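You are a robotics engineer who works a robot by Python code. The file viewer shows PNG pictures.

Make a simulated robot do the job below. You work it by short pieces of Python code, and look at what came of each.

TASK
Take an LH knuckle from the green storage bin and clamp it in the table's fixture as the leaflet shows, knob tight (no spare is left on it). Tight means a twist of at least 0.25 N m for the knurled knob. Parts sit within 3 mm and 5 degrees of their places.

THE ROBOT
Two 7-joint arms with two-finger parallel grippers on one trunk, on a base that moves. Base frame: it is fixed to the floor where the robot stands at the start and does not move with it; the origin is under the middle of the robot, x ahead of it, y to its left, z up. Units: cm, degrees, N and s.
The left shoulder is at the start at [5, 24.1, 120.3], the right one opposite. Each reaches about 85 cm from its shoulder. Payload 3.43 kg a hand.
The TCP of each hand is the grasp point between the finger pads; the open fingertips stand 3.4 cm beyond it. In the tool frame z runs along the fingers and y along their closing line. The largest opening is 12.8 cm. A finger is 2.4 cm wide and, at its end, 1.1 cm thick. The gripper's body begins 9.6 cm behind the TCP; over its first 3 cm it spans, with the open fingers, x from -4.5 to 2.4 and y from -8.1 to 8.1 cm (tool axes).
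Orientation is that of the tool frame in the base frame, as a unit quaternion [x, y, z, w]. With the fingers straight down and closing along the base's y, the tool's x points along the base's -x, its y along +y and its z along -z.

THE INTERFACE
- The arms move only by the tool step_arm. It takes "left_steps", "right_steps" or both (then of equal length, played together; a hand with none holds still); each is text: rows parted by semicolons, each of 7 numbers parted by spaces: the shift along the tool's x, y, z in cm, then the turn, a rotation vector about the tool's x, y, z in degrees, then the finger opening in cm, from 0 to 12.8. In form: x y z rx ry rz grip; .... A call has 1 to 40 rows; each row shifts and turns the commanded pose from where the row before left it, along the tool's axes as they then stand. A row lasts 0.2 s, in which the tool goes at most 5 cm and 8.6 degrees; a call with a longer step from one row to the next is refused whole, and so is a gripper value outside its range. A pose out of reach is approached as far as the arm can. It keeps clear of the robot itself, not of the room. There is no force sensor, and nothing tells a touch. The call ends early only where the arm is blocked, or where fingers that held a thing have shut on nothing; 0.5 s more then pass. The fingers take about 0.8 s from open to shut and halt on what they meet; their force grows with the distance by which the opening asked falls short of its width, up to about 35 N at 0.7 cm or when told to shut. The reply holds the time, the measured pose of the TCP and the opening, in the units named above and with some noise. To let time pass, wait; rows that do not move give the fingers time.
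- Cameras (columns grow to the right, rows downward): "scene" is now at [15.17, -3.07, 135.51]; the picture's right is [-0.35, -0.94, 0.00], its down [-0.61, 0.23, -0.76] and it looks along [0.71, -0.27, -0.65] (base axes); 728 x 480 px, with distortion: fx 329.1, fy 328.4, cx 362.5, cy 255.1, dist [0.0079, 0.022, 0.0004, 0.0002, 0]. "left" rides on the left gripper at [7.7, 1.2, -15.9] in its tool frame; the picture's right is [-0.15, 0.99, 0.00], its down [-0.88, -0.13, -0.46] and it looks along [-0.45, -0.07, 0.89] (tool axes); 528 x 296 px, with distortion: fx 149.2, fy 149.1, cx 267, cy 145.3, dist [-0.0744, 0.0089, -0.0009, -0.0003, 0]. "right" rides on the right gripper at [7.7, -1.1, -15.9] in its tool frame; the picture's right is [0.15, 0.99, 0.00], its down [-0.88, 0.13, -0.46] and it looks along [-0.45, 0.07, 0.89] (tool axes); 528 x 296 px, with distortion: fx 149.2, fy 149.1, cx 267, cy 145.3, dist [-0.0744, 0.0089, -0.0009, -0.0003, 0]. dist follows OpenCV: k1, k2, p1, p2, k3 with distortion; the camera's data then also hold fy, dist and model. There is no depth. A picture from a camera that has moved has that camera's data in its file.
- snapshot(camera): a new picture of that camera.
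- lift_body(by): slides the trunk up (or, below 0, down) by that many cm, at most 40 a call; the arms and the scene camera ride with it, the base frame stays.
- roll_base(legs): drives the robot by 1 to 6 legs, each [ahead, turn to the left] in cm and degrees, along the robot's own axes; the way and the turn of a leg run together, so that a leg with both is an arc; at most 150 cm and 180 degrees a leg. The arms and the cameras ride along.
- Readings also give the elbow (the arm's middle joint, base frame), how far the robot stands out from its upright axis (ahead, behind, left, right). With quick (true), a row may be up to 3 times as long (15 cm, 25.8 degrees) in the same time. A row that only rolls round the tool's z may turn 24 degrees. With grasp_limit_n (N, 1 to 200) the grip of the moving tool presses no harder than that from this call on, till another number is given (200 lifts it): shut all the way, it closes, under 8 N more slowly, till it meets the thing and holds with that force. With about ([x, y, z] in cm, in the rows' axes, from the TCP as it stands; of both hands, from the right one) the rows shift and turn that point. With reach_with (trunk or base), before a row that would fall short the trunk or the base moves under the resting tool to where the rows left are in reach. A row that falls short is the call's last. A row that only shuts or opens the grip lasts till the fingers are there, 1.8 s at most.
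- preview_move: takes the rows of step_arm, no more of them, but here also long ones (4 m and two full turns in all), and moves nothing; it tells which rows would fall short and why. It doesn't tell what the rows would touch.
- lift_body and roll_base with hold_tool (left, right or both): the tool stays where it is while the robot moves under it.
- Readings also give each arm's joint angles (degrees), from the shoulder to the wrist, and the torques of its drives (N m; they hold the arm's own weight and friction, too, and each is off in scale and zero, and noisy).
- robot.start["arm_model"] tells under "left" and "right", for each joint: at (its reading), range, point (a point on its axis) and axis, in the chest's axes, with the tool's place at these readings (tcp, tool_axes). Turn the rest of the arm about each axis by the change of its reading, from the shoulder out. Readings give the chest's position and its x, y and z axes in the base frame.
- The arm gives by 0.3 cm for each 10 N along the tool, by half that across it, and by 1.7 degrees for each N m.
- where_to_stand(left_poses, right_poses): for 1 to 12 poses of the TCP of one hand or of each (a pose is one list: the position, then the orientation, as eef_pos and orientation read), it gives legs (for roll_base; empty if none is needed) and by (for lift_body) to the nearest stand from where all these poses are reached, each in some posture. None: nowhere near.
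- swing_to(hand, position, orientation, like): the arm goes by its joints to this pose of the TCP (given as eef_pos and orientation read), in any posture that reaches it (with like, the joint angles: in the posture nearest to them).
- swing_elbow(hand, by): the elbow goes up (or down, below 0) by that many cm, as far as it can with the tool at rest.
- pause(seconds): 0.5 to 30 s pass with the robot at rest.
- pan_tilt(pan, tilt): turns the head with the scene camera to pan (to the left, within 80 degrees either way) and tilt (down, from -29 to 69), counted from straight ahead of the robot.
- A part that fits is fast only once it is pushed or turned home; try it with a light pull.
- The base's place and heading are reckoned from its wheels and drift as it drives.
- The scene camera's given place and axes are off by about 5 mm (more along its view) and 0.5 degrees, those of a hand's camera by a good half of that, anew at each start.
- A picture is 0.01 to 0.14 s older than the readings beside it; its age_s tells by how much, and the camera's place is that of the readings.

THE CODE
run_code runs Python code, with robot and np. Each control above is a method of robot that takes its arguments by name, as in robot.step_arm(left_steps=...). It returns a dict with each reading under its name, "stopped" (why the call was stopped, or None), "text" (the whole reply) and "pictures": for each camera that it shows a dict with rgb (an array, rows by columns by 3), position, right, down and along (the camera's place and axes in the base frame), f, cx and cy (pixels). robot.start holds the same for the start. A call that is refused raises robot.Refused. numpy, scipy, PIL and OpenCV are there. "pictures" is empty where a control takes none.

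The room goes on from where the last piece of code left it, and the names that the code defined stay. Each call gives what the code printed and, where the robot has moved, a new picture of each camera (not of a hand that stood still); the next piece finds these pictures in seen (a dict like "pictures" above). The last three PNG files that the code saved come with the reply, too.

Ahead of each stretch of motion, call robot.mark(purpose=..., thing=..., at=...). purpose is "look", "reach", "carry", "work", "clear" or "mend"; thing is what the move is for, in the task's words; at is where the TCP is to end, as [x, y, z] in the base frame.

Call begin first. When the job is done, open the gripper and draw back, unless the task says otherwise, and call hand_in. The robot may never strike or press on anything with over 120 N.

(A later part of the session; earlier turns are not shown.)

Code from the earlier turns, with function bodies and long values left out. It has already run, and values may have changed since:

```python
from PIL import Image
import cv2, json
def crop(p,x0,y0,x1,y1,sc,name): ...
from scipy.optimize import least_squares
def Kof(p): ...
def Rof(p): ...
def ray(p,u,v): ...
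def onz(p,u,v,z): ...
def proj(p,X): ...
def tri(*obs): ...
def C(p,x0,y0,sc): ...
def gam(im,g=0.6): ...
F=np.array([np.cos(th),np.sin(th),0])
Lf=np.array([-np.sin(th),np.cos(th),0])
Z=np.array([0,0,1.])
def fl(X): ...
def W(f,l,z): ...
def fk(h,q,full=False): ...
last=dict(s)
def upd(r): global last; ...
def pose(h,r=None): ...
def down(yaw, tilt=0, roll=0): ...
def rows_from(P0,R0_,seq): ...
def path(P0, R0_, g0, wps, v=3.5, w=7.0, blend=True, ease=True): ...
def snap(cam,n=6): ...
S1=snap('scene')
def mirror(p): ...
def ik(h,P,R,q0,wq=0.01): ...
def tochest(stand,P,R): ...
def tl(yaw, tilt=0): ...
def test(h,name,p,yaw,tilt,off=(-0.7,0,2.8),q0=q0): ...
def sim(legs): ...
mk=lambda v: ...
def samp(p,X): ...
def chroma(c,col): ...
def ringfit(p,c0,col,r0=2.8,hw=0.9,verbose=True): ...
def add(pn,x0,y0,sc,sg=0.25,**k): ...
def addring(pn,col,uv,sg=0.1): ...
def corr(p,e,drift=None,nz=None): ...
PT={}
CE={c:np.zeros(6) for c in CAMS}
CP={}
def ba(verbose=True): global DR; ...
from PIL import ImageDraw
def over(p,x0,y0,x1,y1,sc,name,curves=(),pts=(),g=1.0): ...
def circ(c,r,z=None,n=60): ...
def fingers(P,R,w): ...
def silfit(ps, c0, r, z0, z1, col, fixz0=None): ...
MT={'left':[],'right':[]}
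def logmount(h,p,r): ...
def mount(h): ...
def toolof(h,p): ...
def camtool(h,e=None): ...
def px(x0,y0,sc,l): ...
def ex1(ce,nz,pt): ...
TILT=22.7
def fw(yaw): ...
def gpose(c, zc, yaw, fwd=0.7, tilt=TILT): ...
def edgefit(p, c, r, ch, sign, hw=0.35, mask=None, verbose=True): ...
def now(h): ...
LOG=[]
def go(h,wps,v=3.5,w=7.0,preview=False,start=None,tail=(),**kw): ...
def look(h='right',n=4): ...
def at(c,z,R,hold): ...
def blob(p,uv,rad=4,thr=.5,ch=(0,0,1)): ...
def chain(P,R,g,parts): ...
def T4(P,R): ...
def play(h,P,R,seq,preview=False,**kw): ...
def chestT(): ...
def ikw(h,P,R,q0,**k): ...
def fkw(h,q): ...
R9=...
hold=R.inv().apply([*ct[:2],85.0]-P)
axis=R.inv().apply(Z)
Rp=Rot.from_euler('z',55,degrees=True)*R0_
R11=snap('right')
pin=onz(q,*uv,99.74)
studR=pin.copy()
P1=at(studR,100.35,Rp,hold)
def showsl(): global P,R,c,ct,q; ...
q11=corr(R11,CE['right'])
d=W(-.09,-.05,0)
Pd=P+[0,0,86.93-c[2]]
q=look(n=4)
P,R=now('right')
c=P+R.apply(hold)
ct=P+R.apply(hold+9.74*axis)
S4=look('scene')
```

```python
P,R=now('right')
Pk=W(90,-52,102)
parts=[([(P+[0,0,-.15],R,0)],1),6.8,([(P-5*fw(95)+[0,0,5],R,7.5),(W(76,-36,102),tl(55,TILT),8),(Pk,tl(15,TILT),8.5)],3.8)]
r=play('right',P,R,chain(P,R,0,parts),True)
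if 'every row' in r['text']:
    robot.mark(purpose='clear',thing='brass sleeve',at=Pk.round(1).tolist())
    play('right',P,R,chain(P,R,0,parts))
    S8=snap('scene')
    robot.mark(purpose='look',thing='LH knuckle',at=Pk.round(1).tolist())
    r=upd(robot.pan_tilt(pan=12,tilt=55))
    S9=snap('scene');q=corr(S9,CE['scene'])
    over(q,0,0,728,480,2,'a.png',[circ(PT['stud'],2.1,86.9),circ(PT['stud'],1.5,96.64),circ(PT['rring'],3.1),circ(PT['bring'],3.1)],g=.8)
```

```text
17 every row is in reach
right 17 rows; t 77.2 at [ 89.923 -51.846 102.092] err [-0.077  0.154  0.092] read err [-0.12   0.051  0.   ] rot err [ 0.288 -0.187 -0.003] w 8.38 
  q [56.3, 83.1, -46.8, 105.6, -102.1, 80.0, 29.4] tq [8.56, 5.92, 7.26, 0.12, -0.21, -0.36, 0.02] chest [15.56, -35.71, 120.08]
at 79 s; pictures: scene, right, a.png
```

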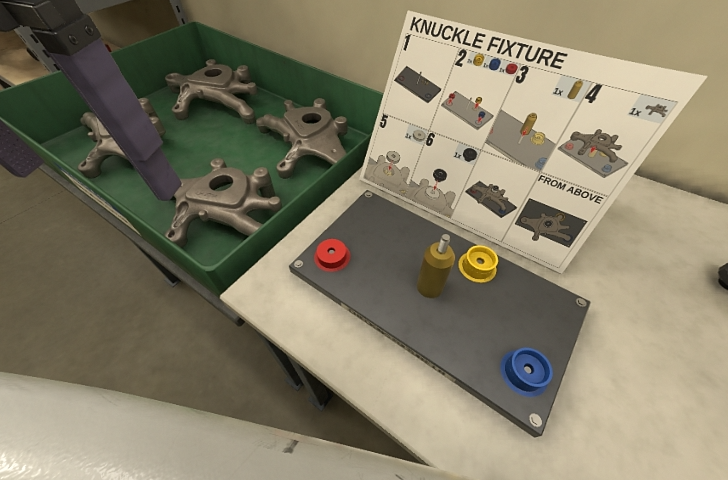

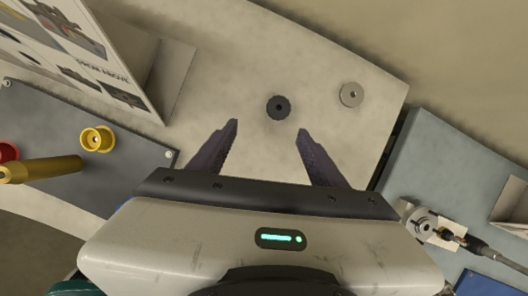

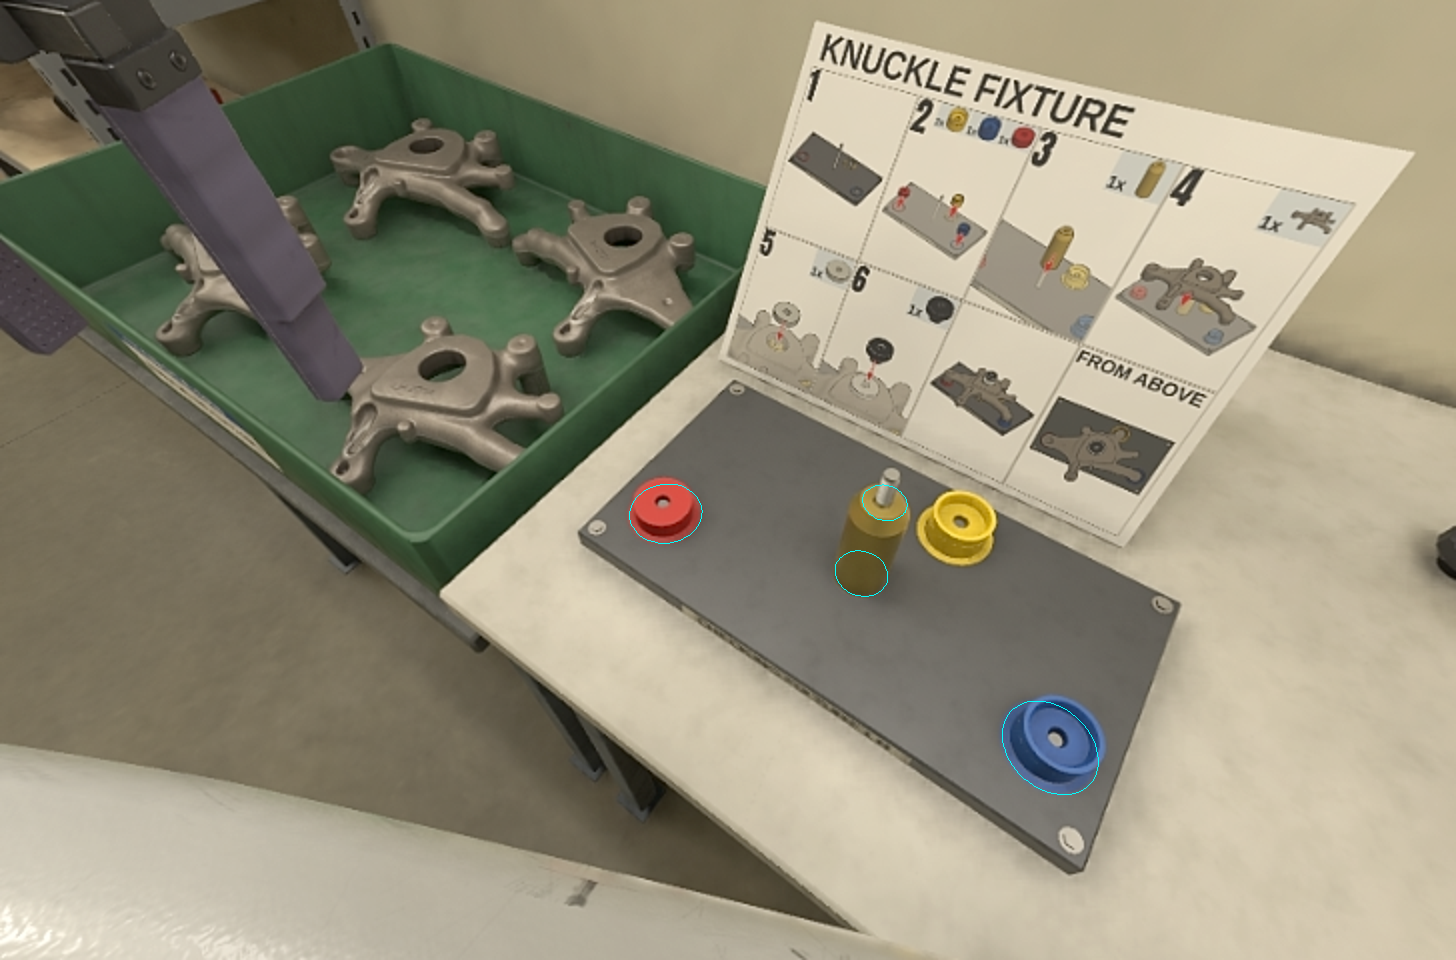

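```python
crop(gam(S9['rgb'],.7),150,145,300,255,9,'a.png')
crop(gam(S1['rgb'],.7),100,250,290,350,8,'b.png')
crop(gam(R9['rgb'],.7),250,0,370,75,10,'c.png')
```

```text
at 79 s; pictures: a.png, b.png, c.png
```

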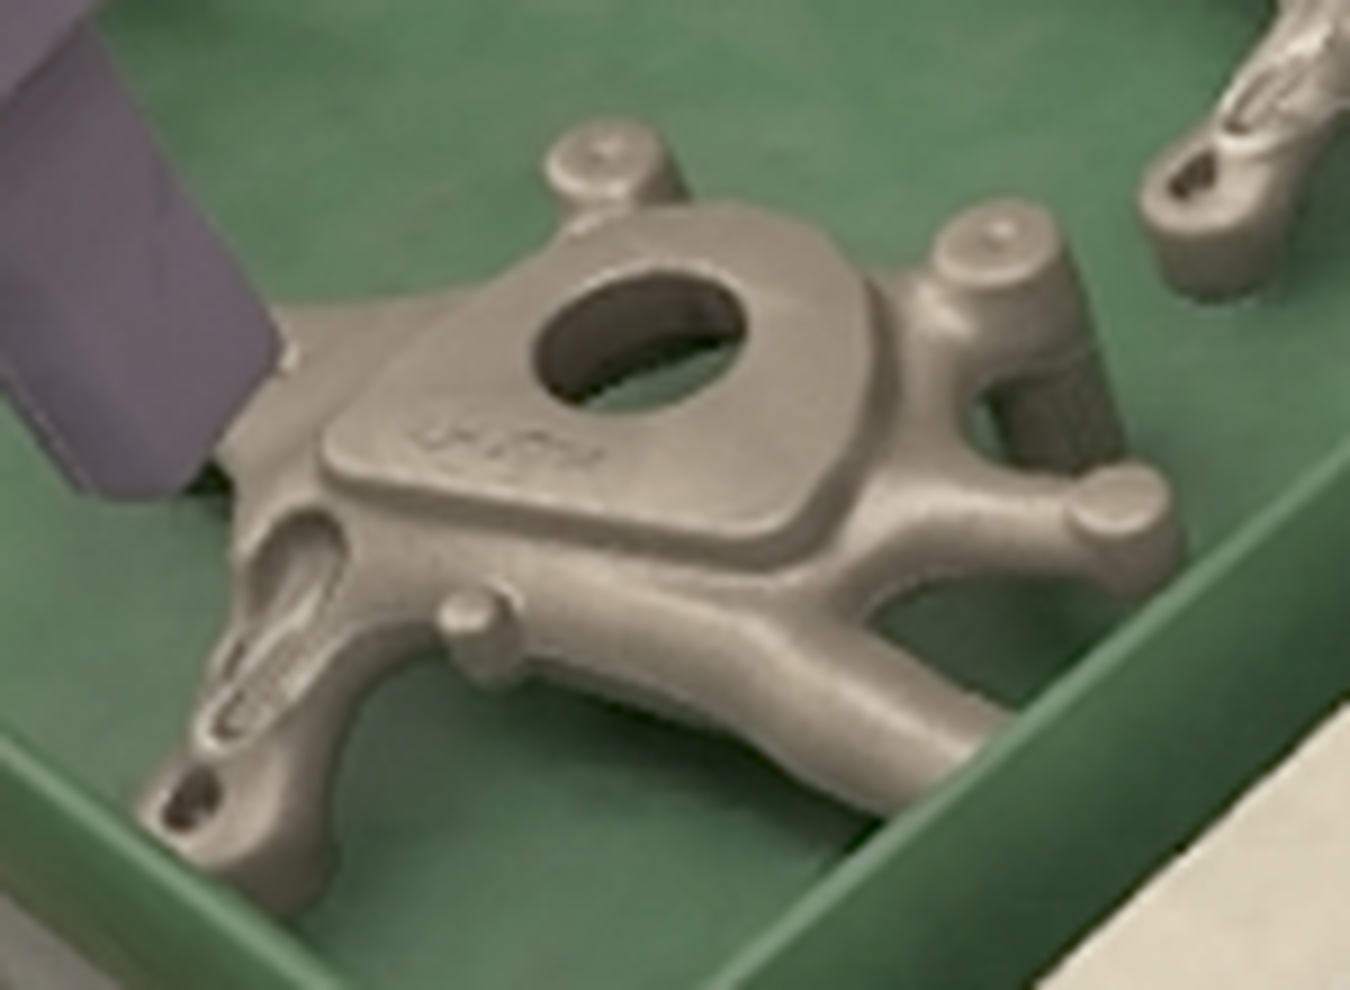

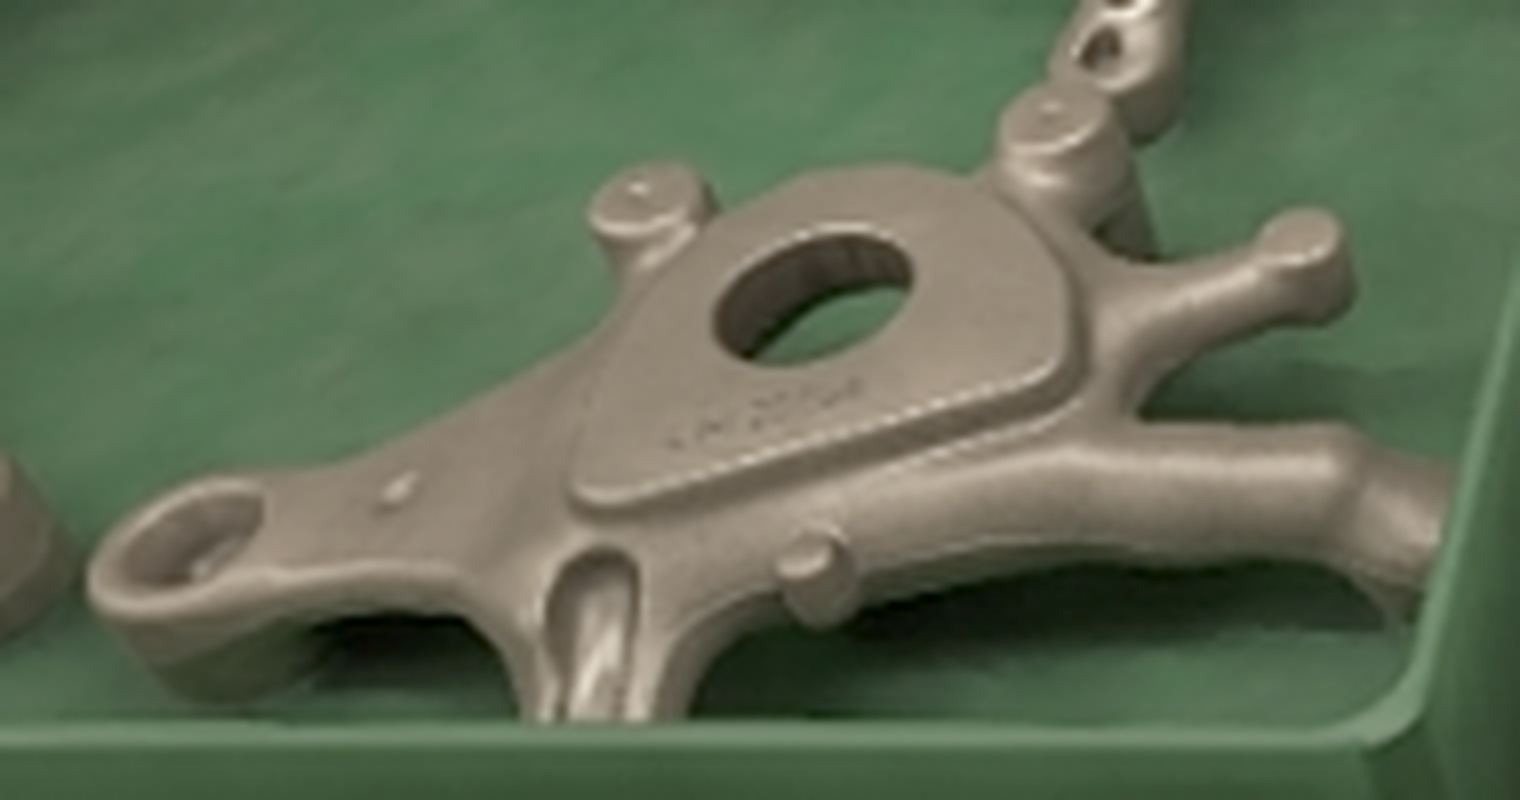

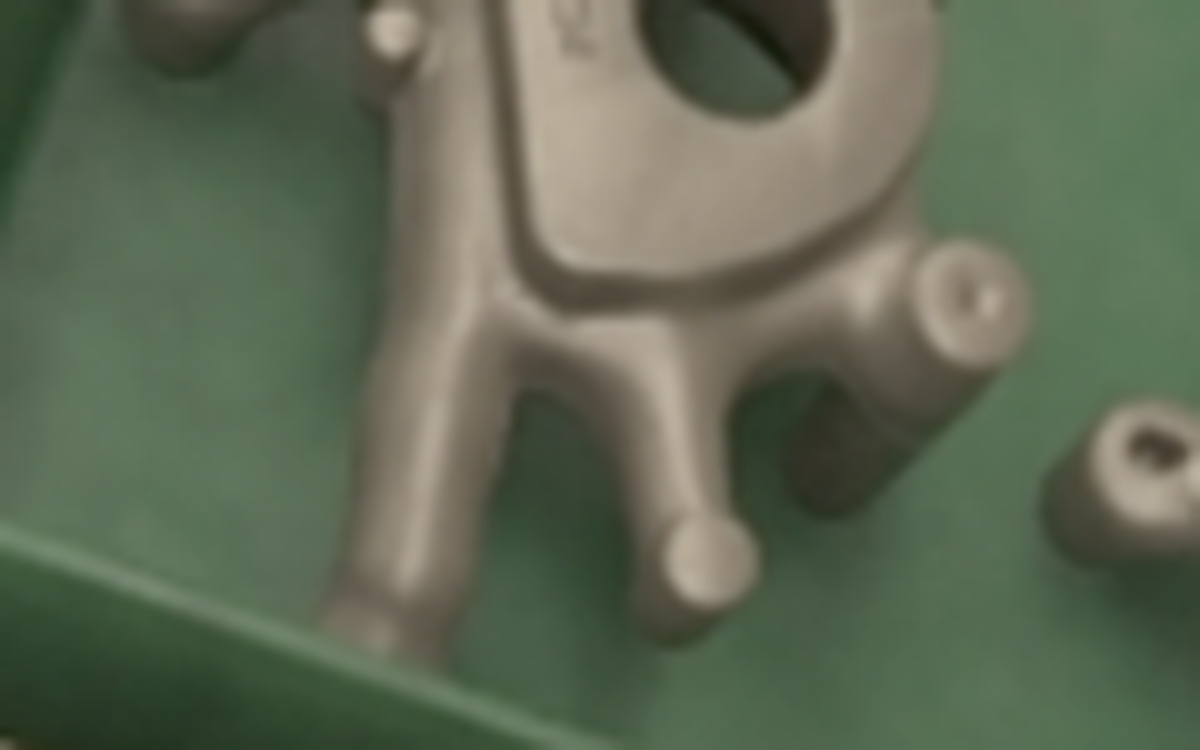

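```python
def localize(q,obs,sp=.2,sr=.15,verbose=True):
    X=np.array([o[0] for o in obs]);U=np.array([o[1] for o in obs]);z6=np.zeros(6)
    f=lambda v:np.r_[((proj(corr(q,z6,None,v),X)-U)/.25).ravel(),v/([sp]*3+[sr]*3)]
    o=least_squares(f,z6,loss='soft_l1',f_scale=2)
    if verbose: print('loc',fl(o.x[:3]),fl(o.x[3:]),'res px',(o.fun[:-6]*.25).round(2))
    return corr(q,z6,None,o.x)
def auto(q,names):
    out=[]
    for n in names:
        uv=proj(q,PT[n])[0];rad=np.linalg.norm(proj(q,circ(PT[n],.85))-uv,axis=1).mean();out.append((PT[n],blob(q,uv,rad=rad,thr=.3)))
    return out
S9c=corr(S9,CE['scene'])
ob=[(PT[n],proj(S9c,edgefit(S9c,PT[n],.72,[1,1,1],-1,hw=.3,verbose=False))[0]) for n in('sFL','sFR','sBL','sBR')]
S9c=localize(S9c,ob)
R9c=corr(R9,CE['right']);R9c=localize(R9c,auto(R9c,['sFL','sBL','rpin']))
a=C(S9c,150,145,9);b=C(CP['S1'],100,250,8);c=C(R9c,250,0,10)
KN={}
for n,o in dict(bore=[a(641,340),b(814,299),c(737,27)],bY=[a(996,241),b(1053,116),c(973,303)],bL=[a(604,158),b(645,199)],thumb=[a(1120,498),b(1298,236),c(711,562)],nub=[a(466,613),b(808,557),c(393,28)]).items():
    KN[n],e=tri(*o);print(n,fl(KN[n]),e)
def rect(p,c,z,hw=20,hh=14,sc=35,name=None,g=.7,curves=()):
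    l=c[1]+hw-(np.arange(2*hw*sc)+.5)/sc;f=c[0]+hh-(np.arange(2*hh*sc)+.5)/sc
    X=f[:,None,None]*F+l[None,:,None]*Lf+z*Z
    uv=proj(p,X.reshape(-1,3)).reshape(len(f),len(l),2).astype(np.float32)
    im=Image.fromarray(cv2.remap(gam(p['rgb'],g),uv[...,0],uv[...,1],cv2.INTER_CUBIC));d=ImageDraw.Draw(im)
    T=lambda f_,l_:((c[1]+hw-l_)*sc,(c[0]+hh-f_)*sc)
    for f_ in range(int(c[0]-hh)+1,int(c[0]+hh)+1):
        for l_ in range(int(c[1]-hw),int(c[1]+hw)+1):
            if f_%2==0 and l_%2==0: u,v=T(f_,l_);d.ellipse([u-1,v-1,u+1,v+1],fill=(255,255,0))
        if f_%2==0: d.text((2,T(f_,0)[1]-5),str(f_),fill=(255,255,0))
    for l_ in range(int(c[1]-hw),int(c[1]+hw)+1):
        if l_%2==0: d.text((T(0,l_)[0]-5,2),str(l_),fill=(255,255,0))
    for cv in curves: d.line([T(*fl(x)[:2]) for x in cv],fill=(0,255,255))
    im.save(name)
zt=KN['bore'][2]
rect(S9c,(64,37),zt-1.5,name='a.png');rect(CP['S1'],(64,37),zt-1.5,name='b.png');rect(CP['L2'],(64,37),zt-1.5,name='c.png')
```

```text
loc [ 0.008 -0.144  0.039] [ 0.087 -0.017 -0.056] res px [ 0.09  0.04  0.1   0.06  0.   -0.25 -0.18  0.06]
loc [ 0.319 -0.178  0.115] [-0.038 -0.098  0.01 ] res px [-0.04  0.    0.06 -0.01  0.05  0.07]
bore [67.777 39.074 81.114] [0.11, 0.07, 0.18]
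bY [75.837 34.829 80.834] [0.06, 0.06, 0.11]
bL [72.153 45.829 80.915] [0.01, 0.01]
thumb [71.513 26.433 79.845] [0.02, 0.09, 0.11]
nub [59.564 36.573 79.89 ] [0.04, 0.04, 0.07]
at 79 s; pictures: a.png, b.png, c.png
```

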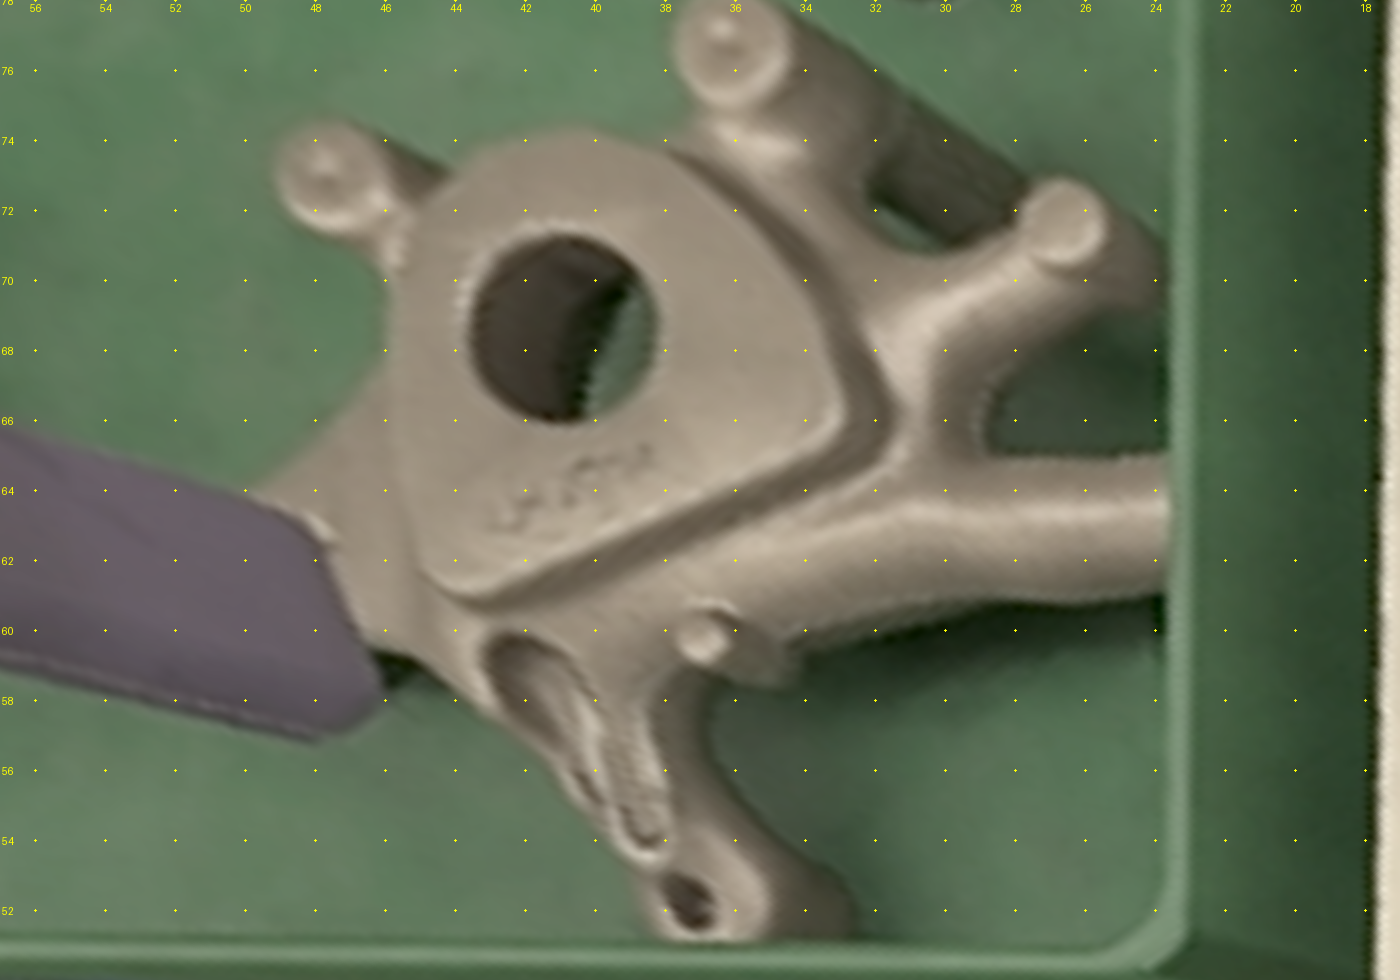

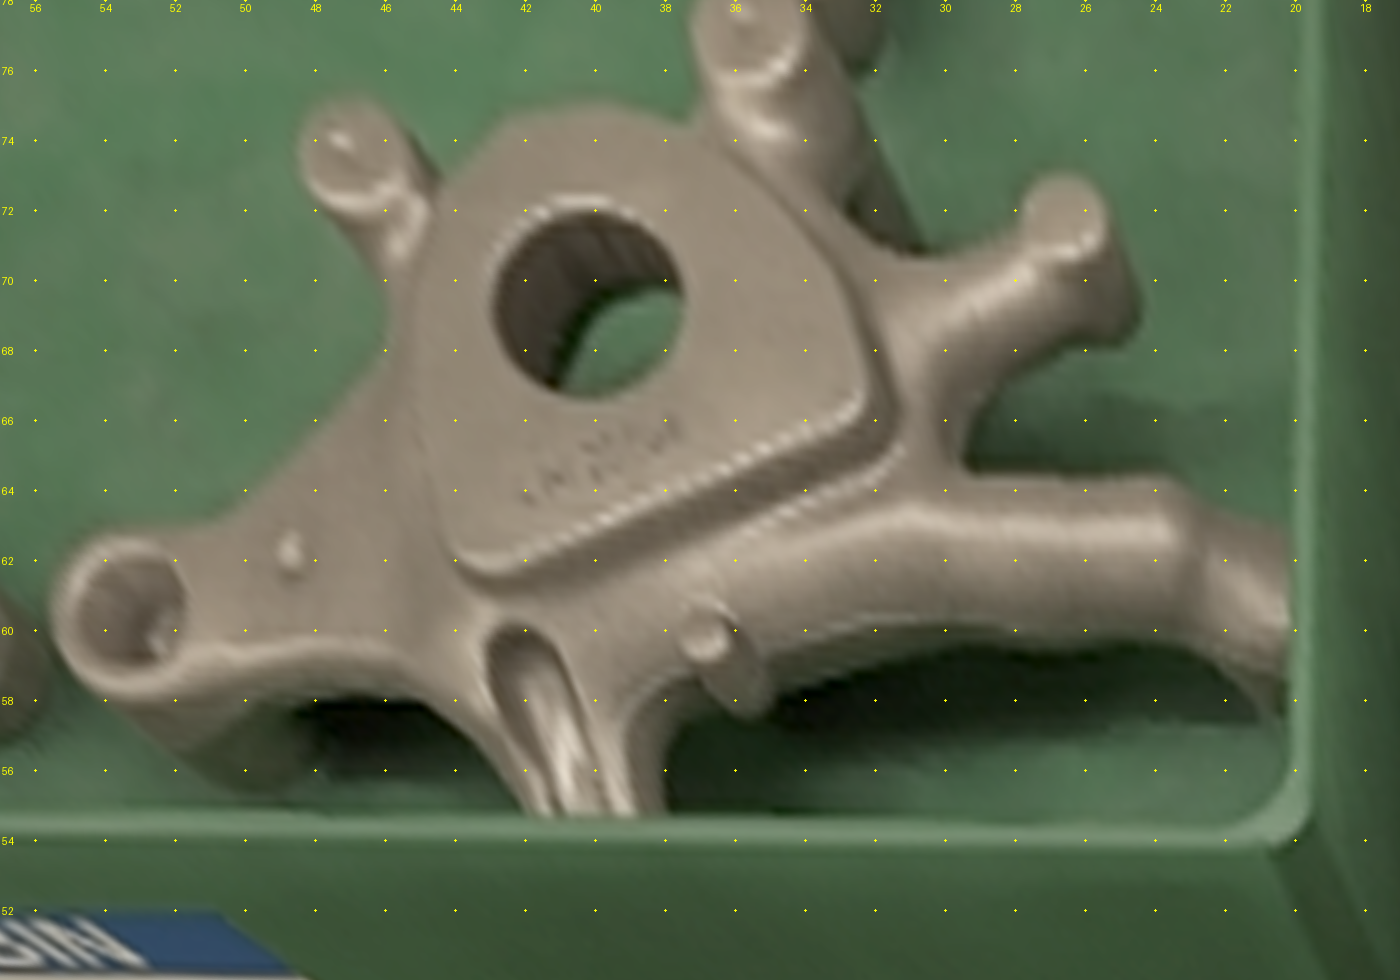

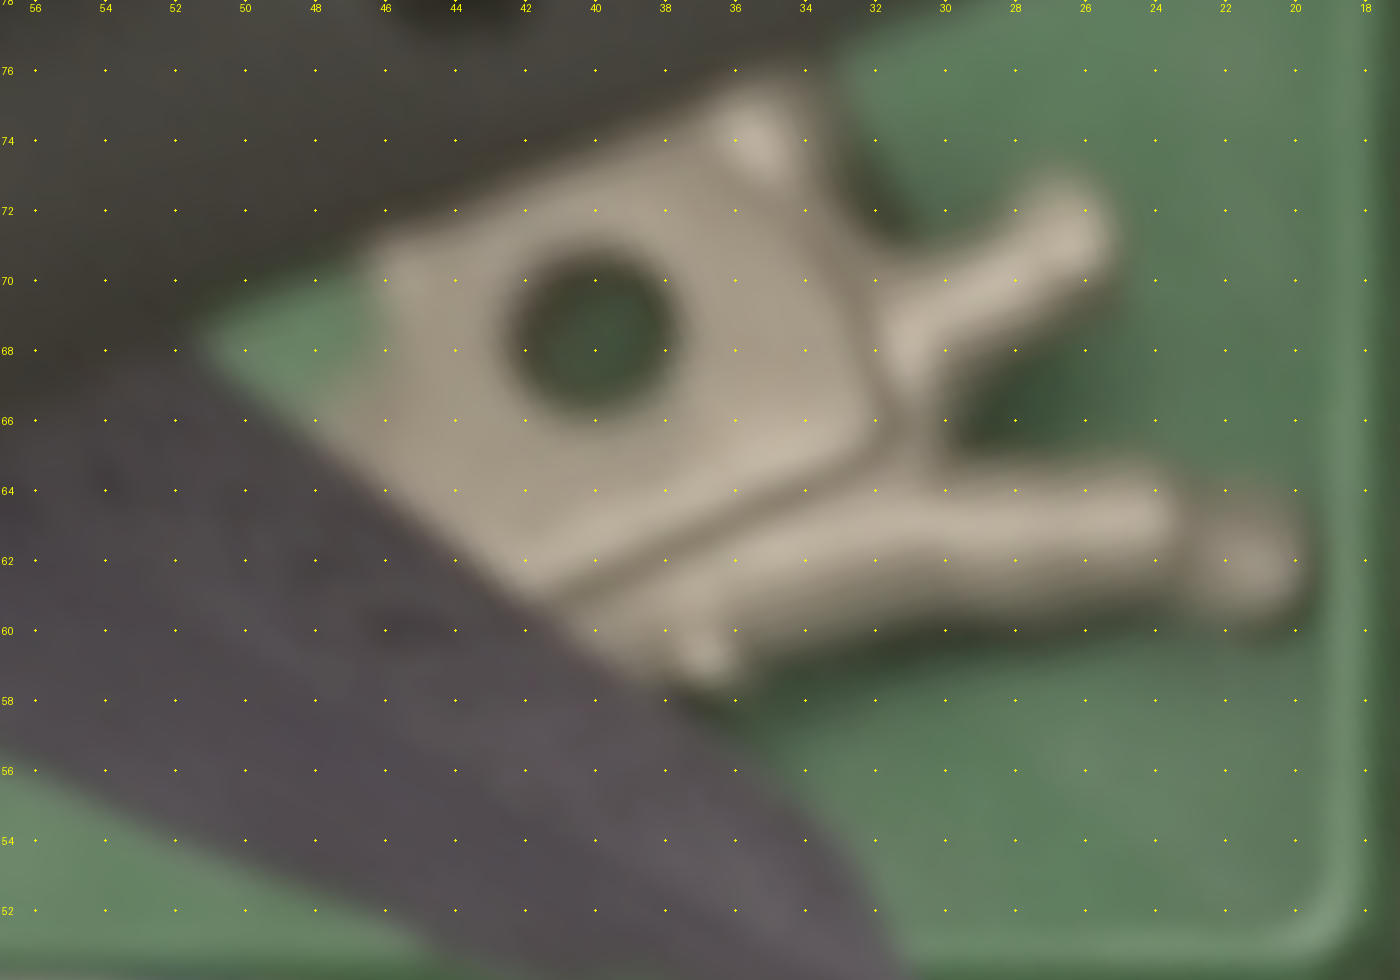

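```python
kb=KN['bore']
for nm,p in(('S1',CP['S1']),('S9',S9c),('R9',R9c)):
    edgefit(p,kb,2.55,[1,0,0],1,hw=.4)
cv=[circ(kb,2.55),circ(kb,5.5)]
rect(CP['S1'],(67,38),zt,hw=10,hh=9,sc=55,name='a.png',curves=cv);rect(S9c,(67,38),zt,hw=10,hh=9,sc=55,name='b.png',curves=cv);rect(R9c,(67,36),zt,hw=10,hh=9,sc=55,name='c.png',curves=cv)
Rk=tl(-67.3,0)
print(robot.where_to_stand(left_poses=[[*kb[:2],83.3,*Rk.as_quat()],[*kb[:2],105,*Rk.as_quat()],[*PT['stud'][:2],112,*Rk.as_quat()],[*PT['stud'][:2],99,*Rk.as_quat()]])['text'])
for hd in(23.6,10,3,-5):
    out=[]
    for P in([*kb[:2],83.3],[*kb[:2],103],[*PT['stud'][:2],112],[*PT['stud'][:2],99.5]):
        q_,e=ik('left',*tochest((27.5,-27.6,hd,120.1),np.array(P),Rk),np.array([100,50,-80,70,-70,90,-100.]));out.append((q_.round(0).tolist(),round(e,1)))
    print(hd,out)
```

```text
circle [67.841 39.156 81.114] r 2.649 72 0.021
circle [67.792 39.193 81.114] r 2.656 72 0.02
circle [67.666 38.989 81.114] r 2.651 40 0.013
legs: [[0.0, 45.0], [10.61, 0.0], [0.0, -60.0]]
by: 0.0
23.6 [([77.0, 23.0, -82.0, 7.0, -94.0, 76.0, -107.0], np.float64(1.9)), ([97.0, 23.0, -92.0, 8.0, -90.0, 95.0, -107.0], np.float64(1.1)), ([115.0, 5.0, -93.0, 81.0, -65.0, 93.0, -15.0], np.float64(0.0)), ([99.0, 6.0, -96.0, 88.0, -81.0, 86.0, -10.0], np.float64(0.0))]
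10 [([76.0, 54.0, -94.0, 36.0, -82.0, 74.0, -95.0], np.float64(0.0)), ([100.0, 58.0, -94.0, 44.0, -90.0, 97.0, -92.0], np.float64(0.0)), ([116.0, 23.0, -95.0, 96.0, -65.0, 93.0, -5.0], np.float64(0.0)), ([99.0, 25.0, -95.0, 103.0, -82.0, 87.0, 0.0], np.float64(0.0))]
3 [([74.0, 68.0, -96.0, 47.0, -80.0, 71.0, -92.0], np.float64(0.0)), ([100.0, 72.0, -91.0, 53.0, -93.0, 99.0, -89.0], np.float64(0.0)), ([117.0, 32.0, -95.0, 103.0, -65.0, 94.0, 0.0], np.float64(0.0)), ([99.0, 35.0, -94.0, 110.0, -83.0, 88.0, 5.0], np.float64(0.0))]
-5 [([74.0, 82.0, -100.0, 55.0, -76.0, 67.0, -92.0], np.float64(0.0)), ([98.0, 86.0, -85.0, 60.0, -96.0, 102.0, -89.0], np.float64(0.0)), ([118.0, 43.0, -94.0, 111.0, -66.0, 97.0, 6.0], np.float64(0.0)), ([98.0, 46.0, -93.0, 118.0, -84.0, 90.0, 10.0], np.float64(0.0))]
at 79 s; pictures: scene, a.png, b.png, c.png
```

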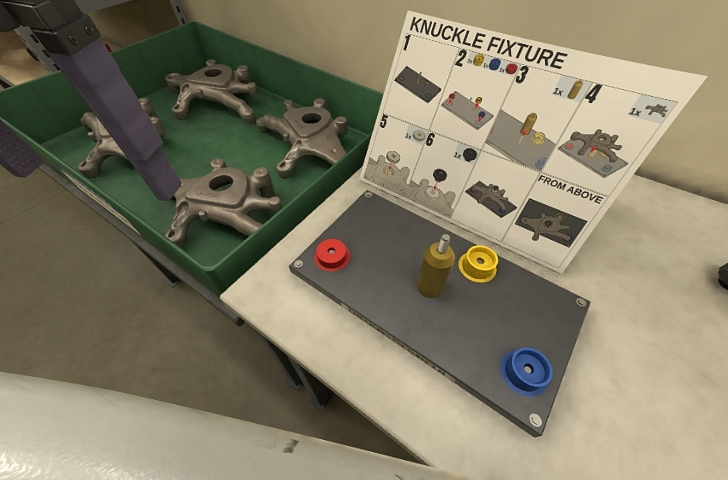

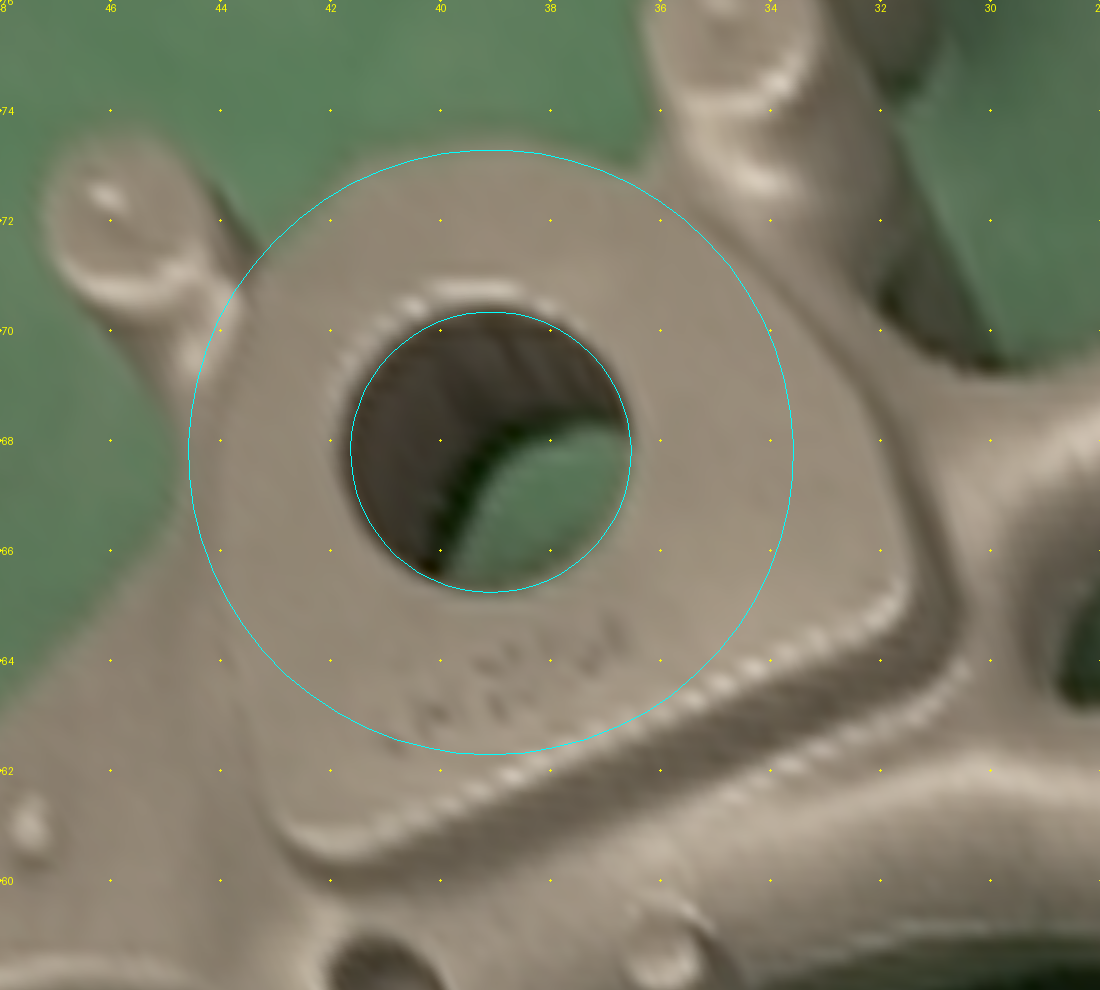

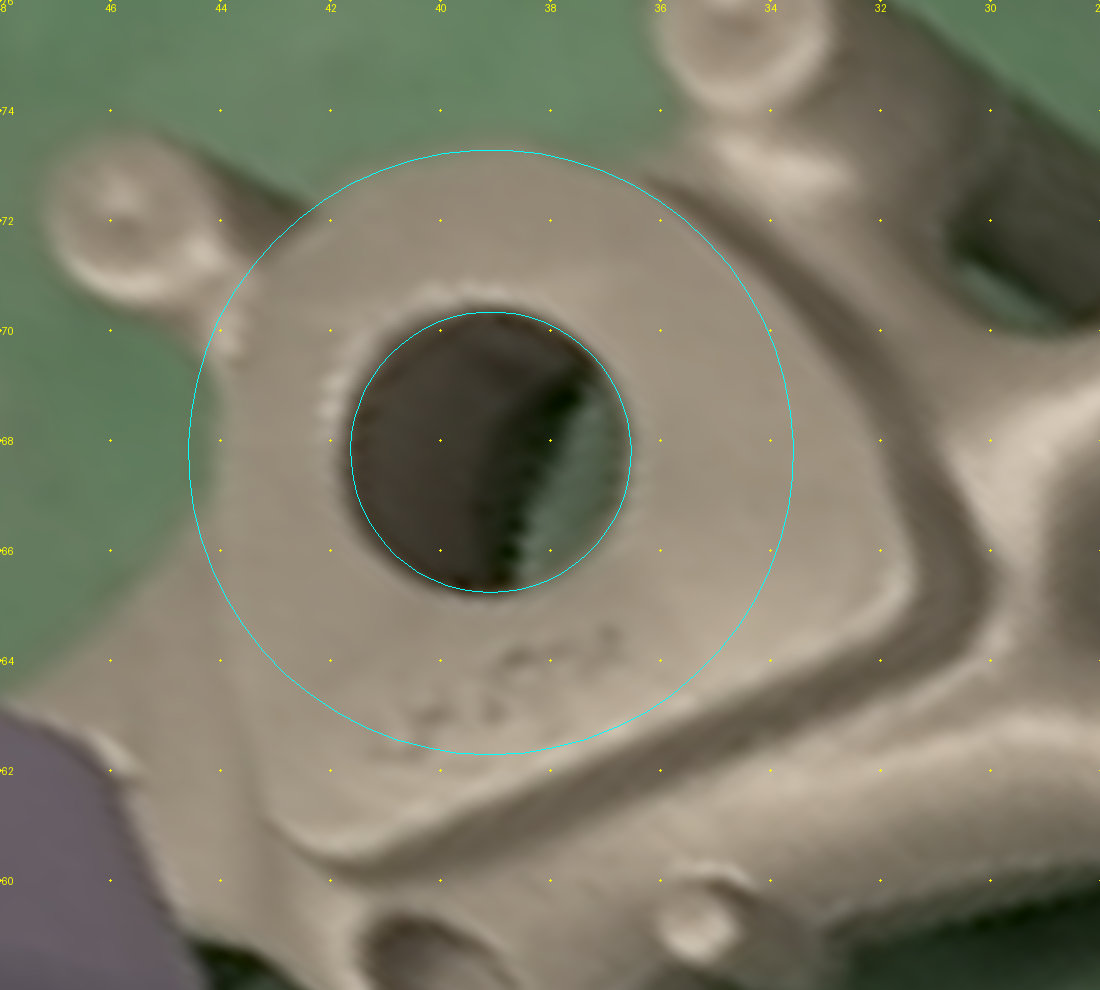

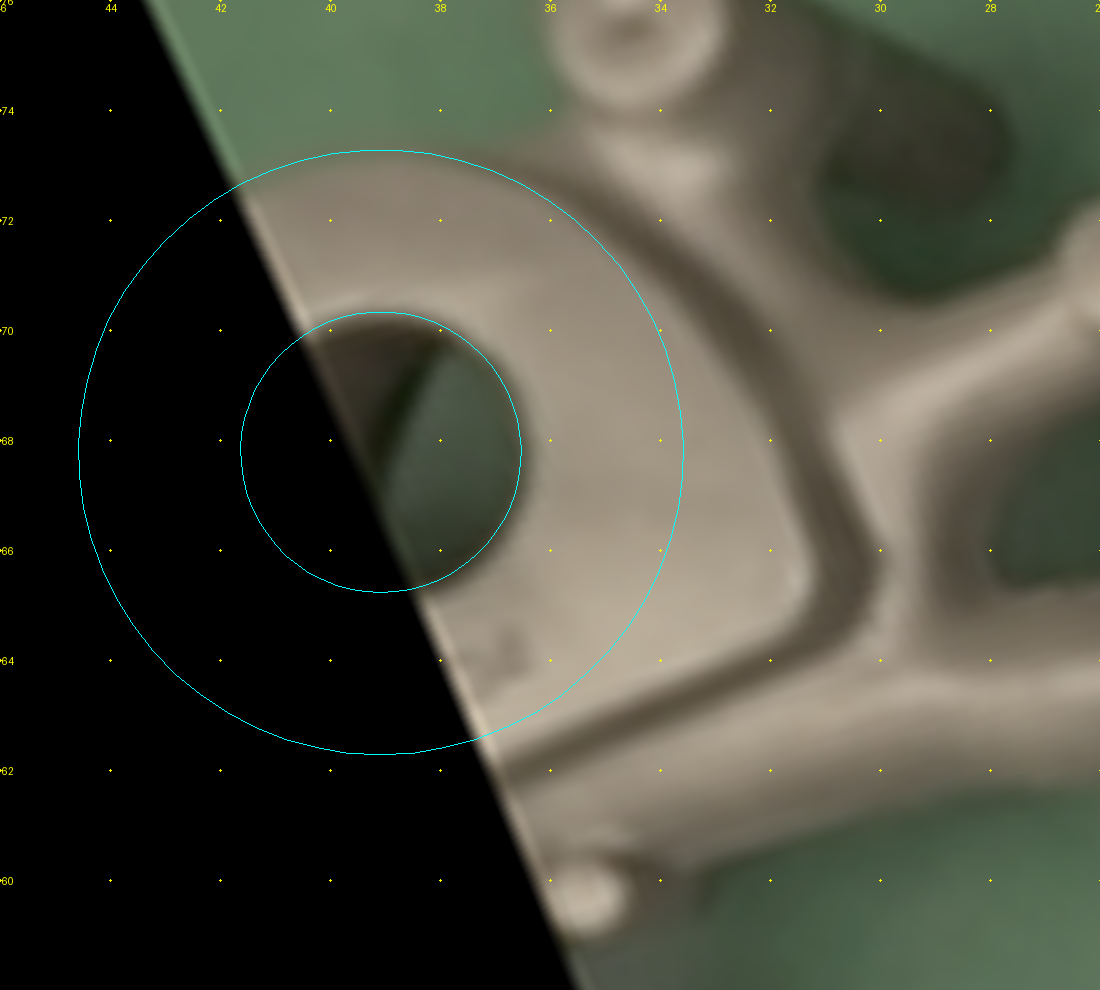

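```python
kb=W(67.78,39.1,81.12);KN['bore']=kb
nA=23.4;nv=fw(nA);tv=fw(nA-90)
Pg=kb-0.15*nv-0.5*tv+[0,0,3.4-0.9];Rk=tl(nA-90,0)
robot.mark(purpose='reach',thing='LH knuckle',at=Pg.round(1).tolist())
r=upd(robot.roll_base(legs=[[0,-20]]));print(r['text'])
S10=snap('scene');q=corr(S10,CE['scene'])
over(q,0,0,728,480,2,'a.png',[circ(PT['stud'],2.1,86.9),circ(PT['stud'],1.5,96.64),circ(PT['rring'],3.1),circ(PT['bring'],3.1),circ(kb,2.65)]+[circ(PT[n],.75) for n in('sFL','sFR','sBL','sBR')],g=.8)
```

```text
t: 80.2
left_eef_pos: [55.27, -16.84, 115.9]
left_orientation: [0.154, 0.988, 0.0, 0.0]
left_width: 12.8
left_joint angles: [114.9, 68.7, -77.6, 120.5, -62.0, 114.9, -120.9]
left_joint torques: [7.54, -2.93, 4.49, -2.96, 0.12, 0.04, -0.13]
left_elbow: [47.39, 8.97, 126.26]
right_eef_pos: [46.38, -95.28, 101.99]
right_orientation: [0.954, -0.226, 0.193, 0.043]
right_width: 8.38
right_joint angles: [56.3, 82.8, -46.8, 105.6, -102.4, 80.5, 29.8]
right_joint torques: [8.74, 6.14, 7.29, 0.39, -0.33, -0.34, 0.07]
right_elbow: [8.45, -90.91, 118.41]
trunk travel left (down, up): [-37.3, 2.8]
robot x, y, heading: [15.35, -36.12, -17.7]
stands out: [50.6, 28.0, 58.8, 60.7]
chest position: [15.57, -35.68, 120.08]
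chest axes: [[0.9519, -0.3064, 0.0], [0.3064, 0.9519, -0.0004], [0.0002, 0.0003, 1.0]]
head pan, tilt: [12.0, 55.0]
at 80 s; pictures: scene, right, left, a.png
```

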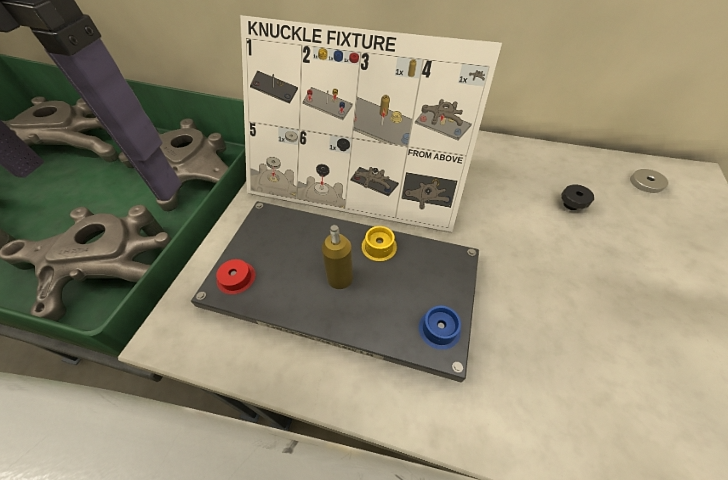

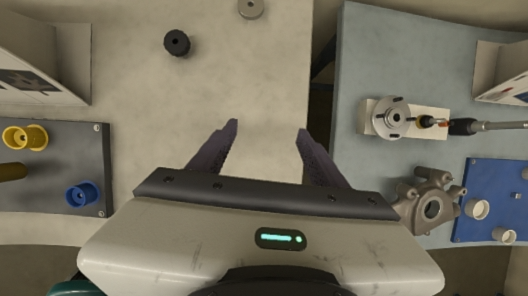

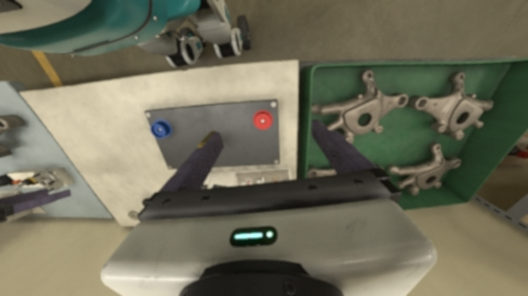

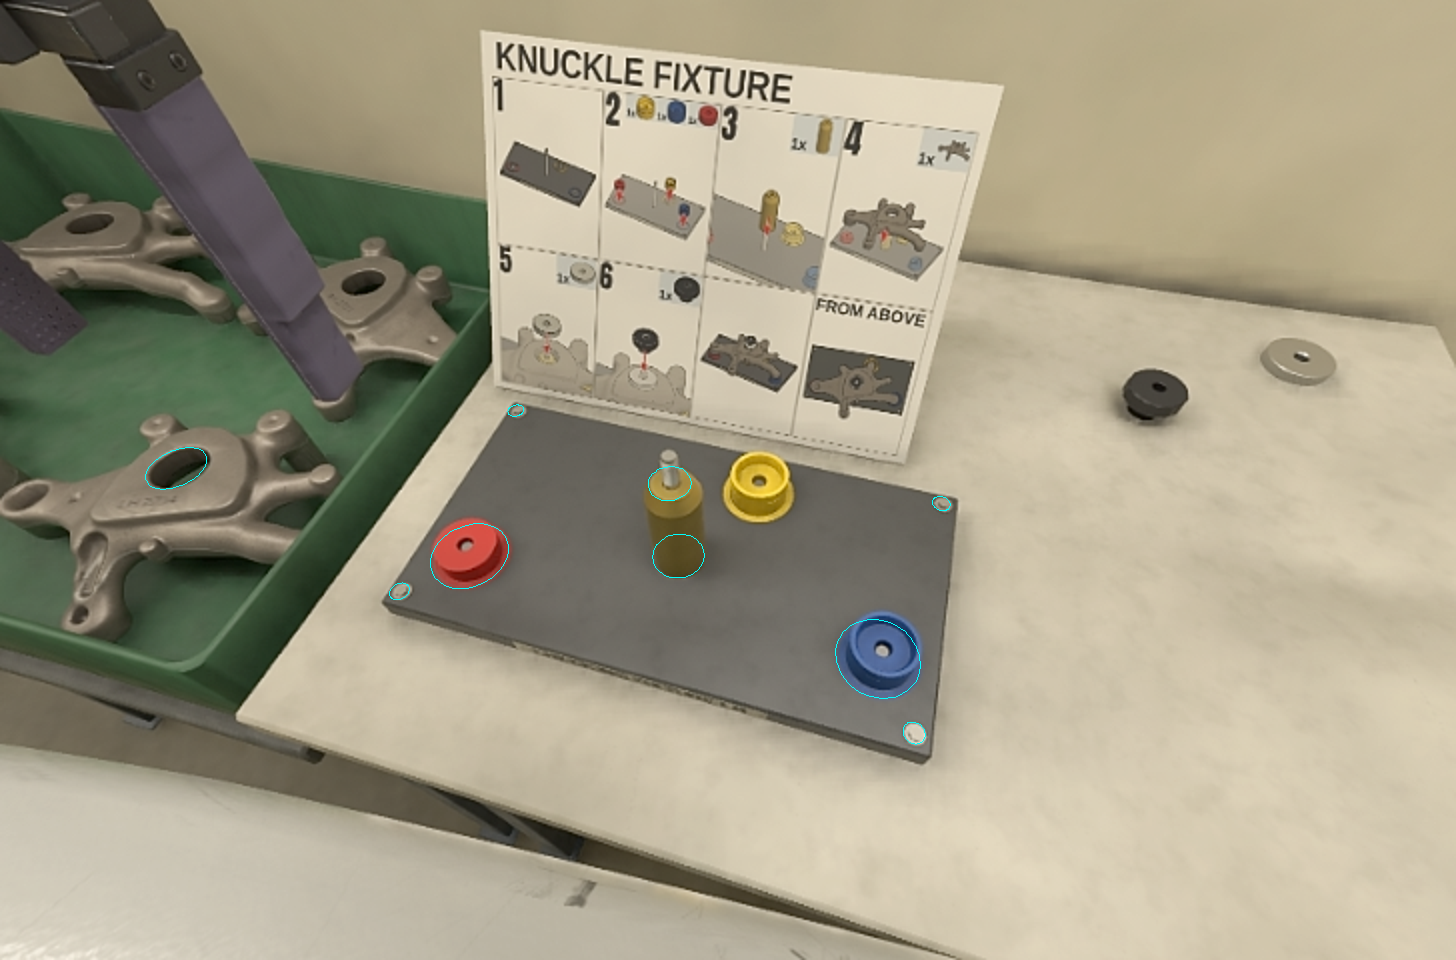

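```python
def locS(p,names=('sFL','sFR','sBL','sBR'),**k):
    q=corr(p,CE['scene']);ob=[(PT[n],proj(q,edgefit(q,PT[n],.72,[1,1,1],-1,hw=.3,verbose=False))[0]) for n in names];return localize(q,ob,**k)
S10c=locS(S10);edgefit(S10c,kb,2.6,[1,0,0],1,hw=.4)
L3=snap('left',10);logmount('left',L3,last);print([m[0] for m in MT['left']])
for h,r_,P_,R_ in LOG[::4]: print(R_.inv().apply(np.array(r_[h+'_eef_pos'])-P_),end=' ')
q=corr(L3,CE['left']);P,R=toolof('left',L3);fg=fingers(P,R,12.8)
over(q,185,85,355,185,9,'a.png',fg+[circ(PT[n],.75) for n in('sFL','sBL')],g=.7)
over(q,300,60,430,150,10,'b.png',[circ(kb,2.65),circ(KN['bY'],1.5),circ(KN['bL'],1.4)],g=.7)
over(corr(S10,CE['scene']),0,100,200,330,5,'c.png',fg,g=.7)
```

```text
loc [-0.027  0.002  0.087] [ 0.091 -0.03   0.167] res px [ 0.07  0.06  0.17  0.   -0.11 -0.16 -0.19  0.07]
circle [67.845 39.221 81.12 ] r 2.657 72 0.027
[array([  7.832,   1.32 , -15.904]), array([  7.796,   1.23 , -15.828]), array([  7.796,   1.23 , -15.828]), array([  7.965,   1.14 , -15.88 ])]
[-0.084 -0.105 -0.167] [-0.163 -0.086 -0.014] [-0.056  0.16   0.115] [-0.09  -0.021 -0.126] [ 0.193 -0.076 -0.001] [-0.007 -0.14   0.019] [ 0.075 -0.132 -0.059]
at 80 s; pictures: a.png, b.png, c.png
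```

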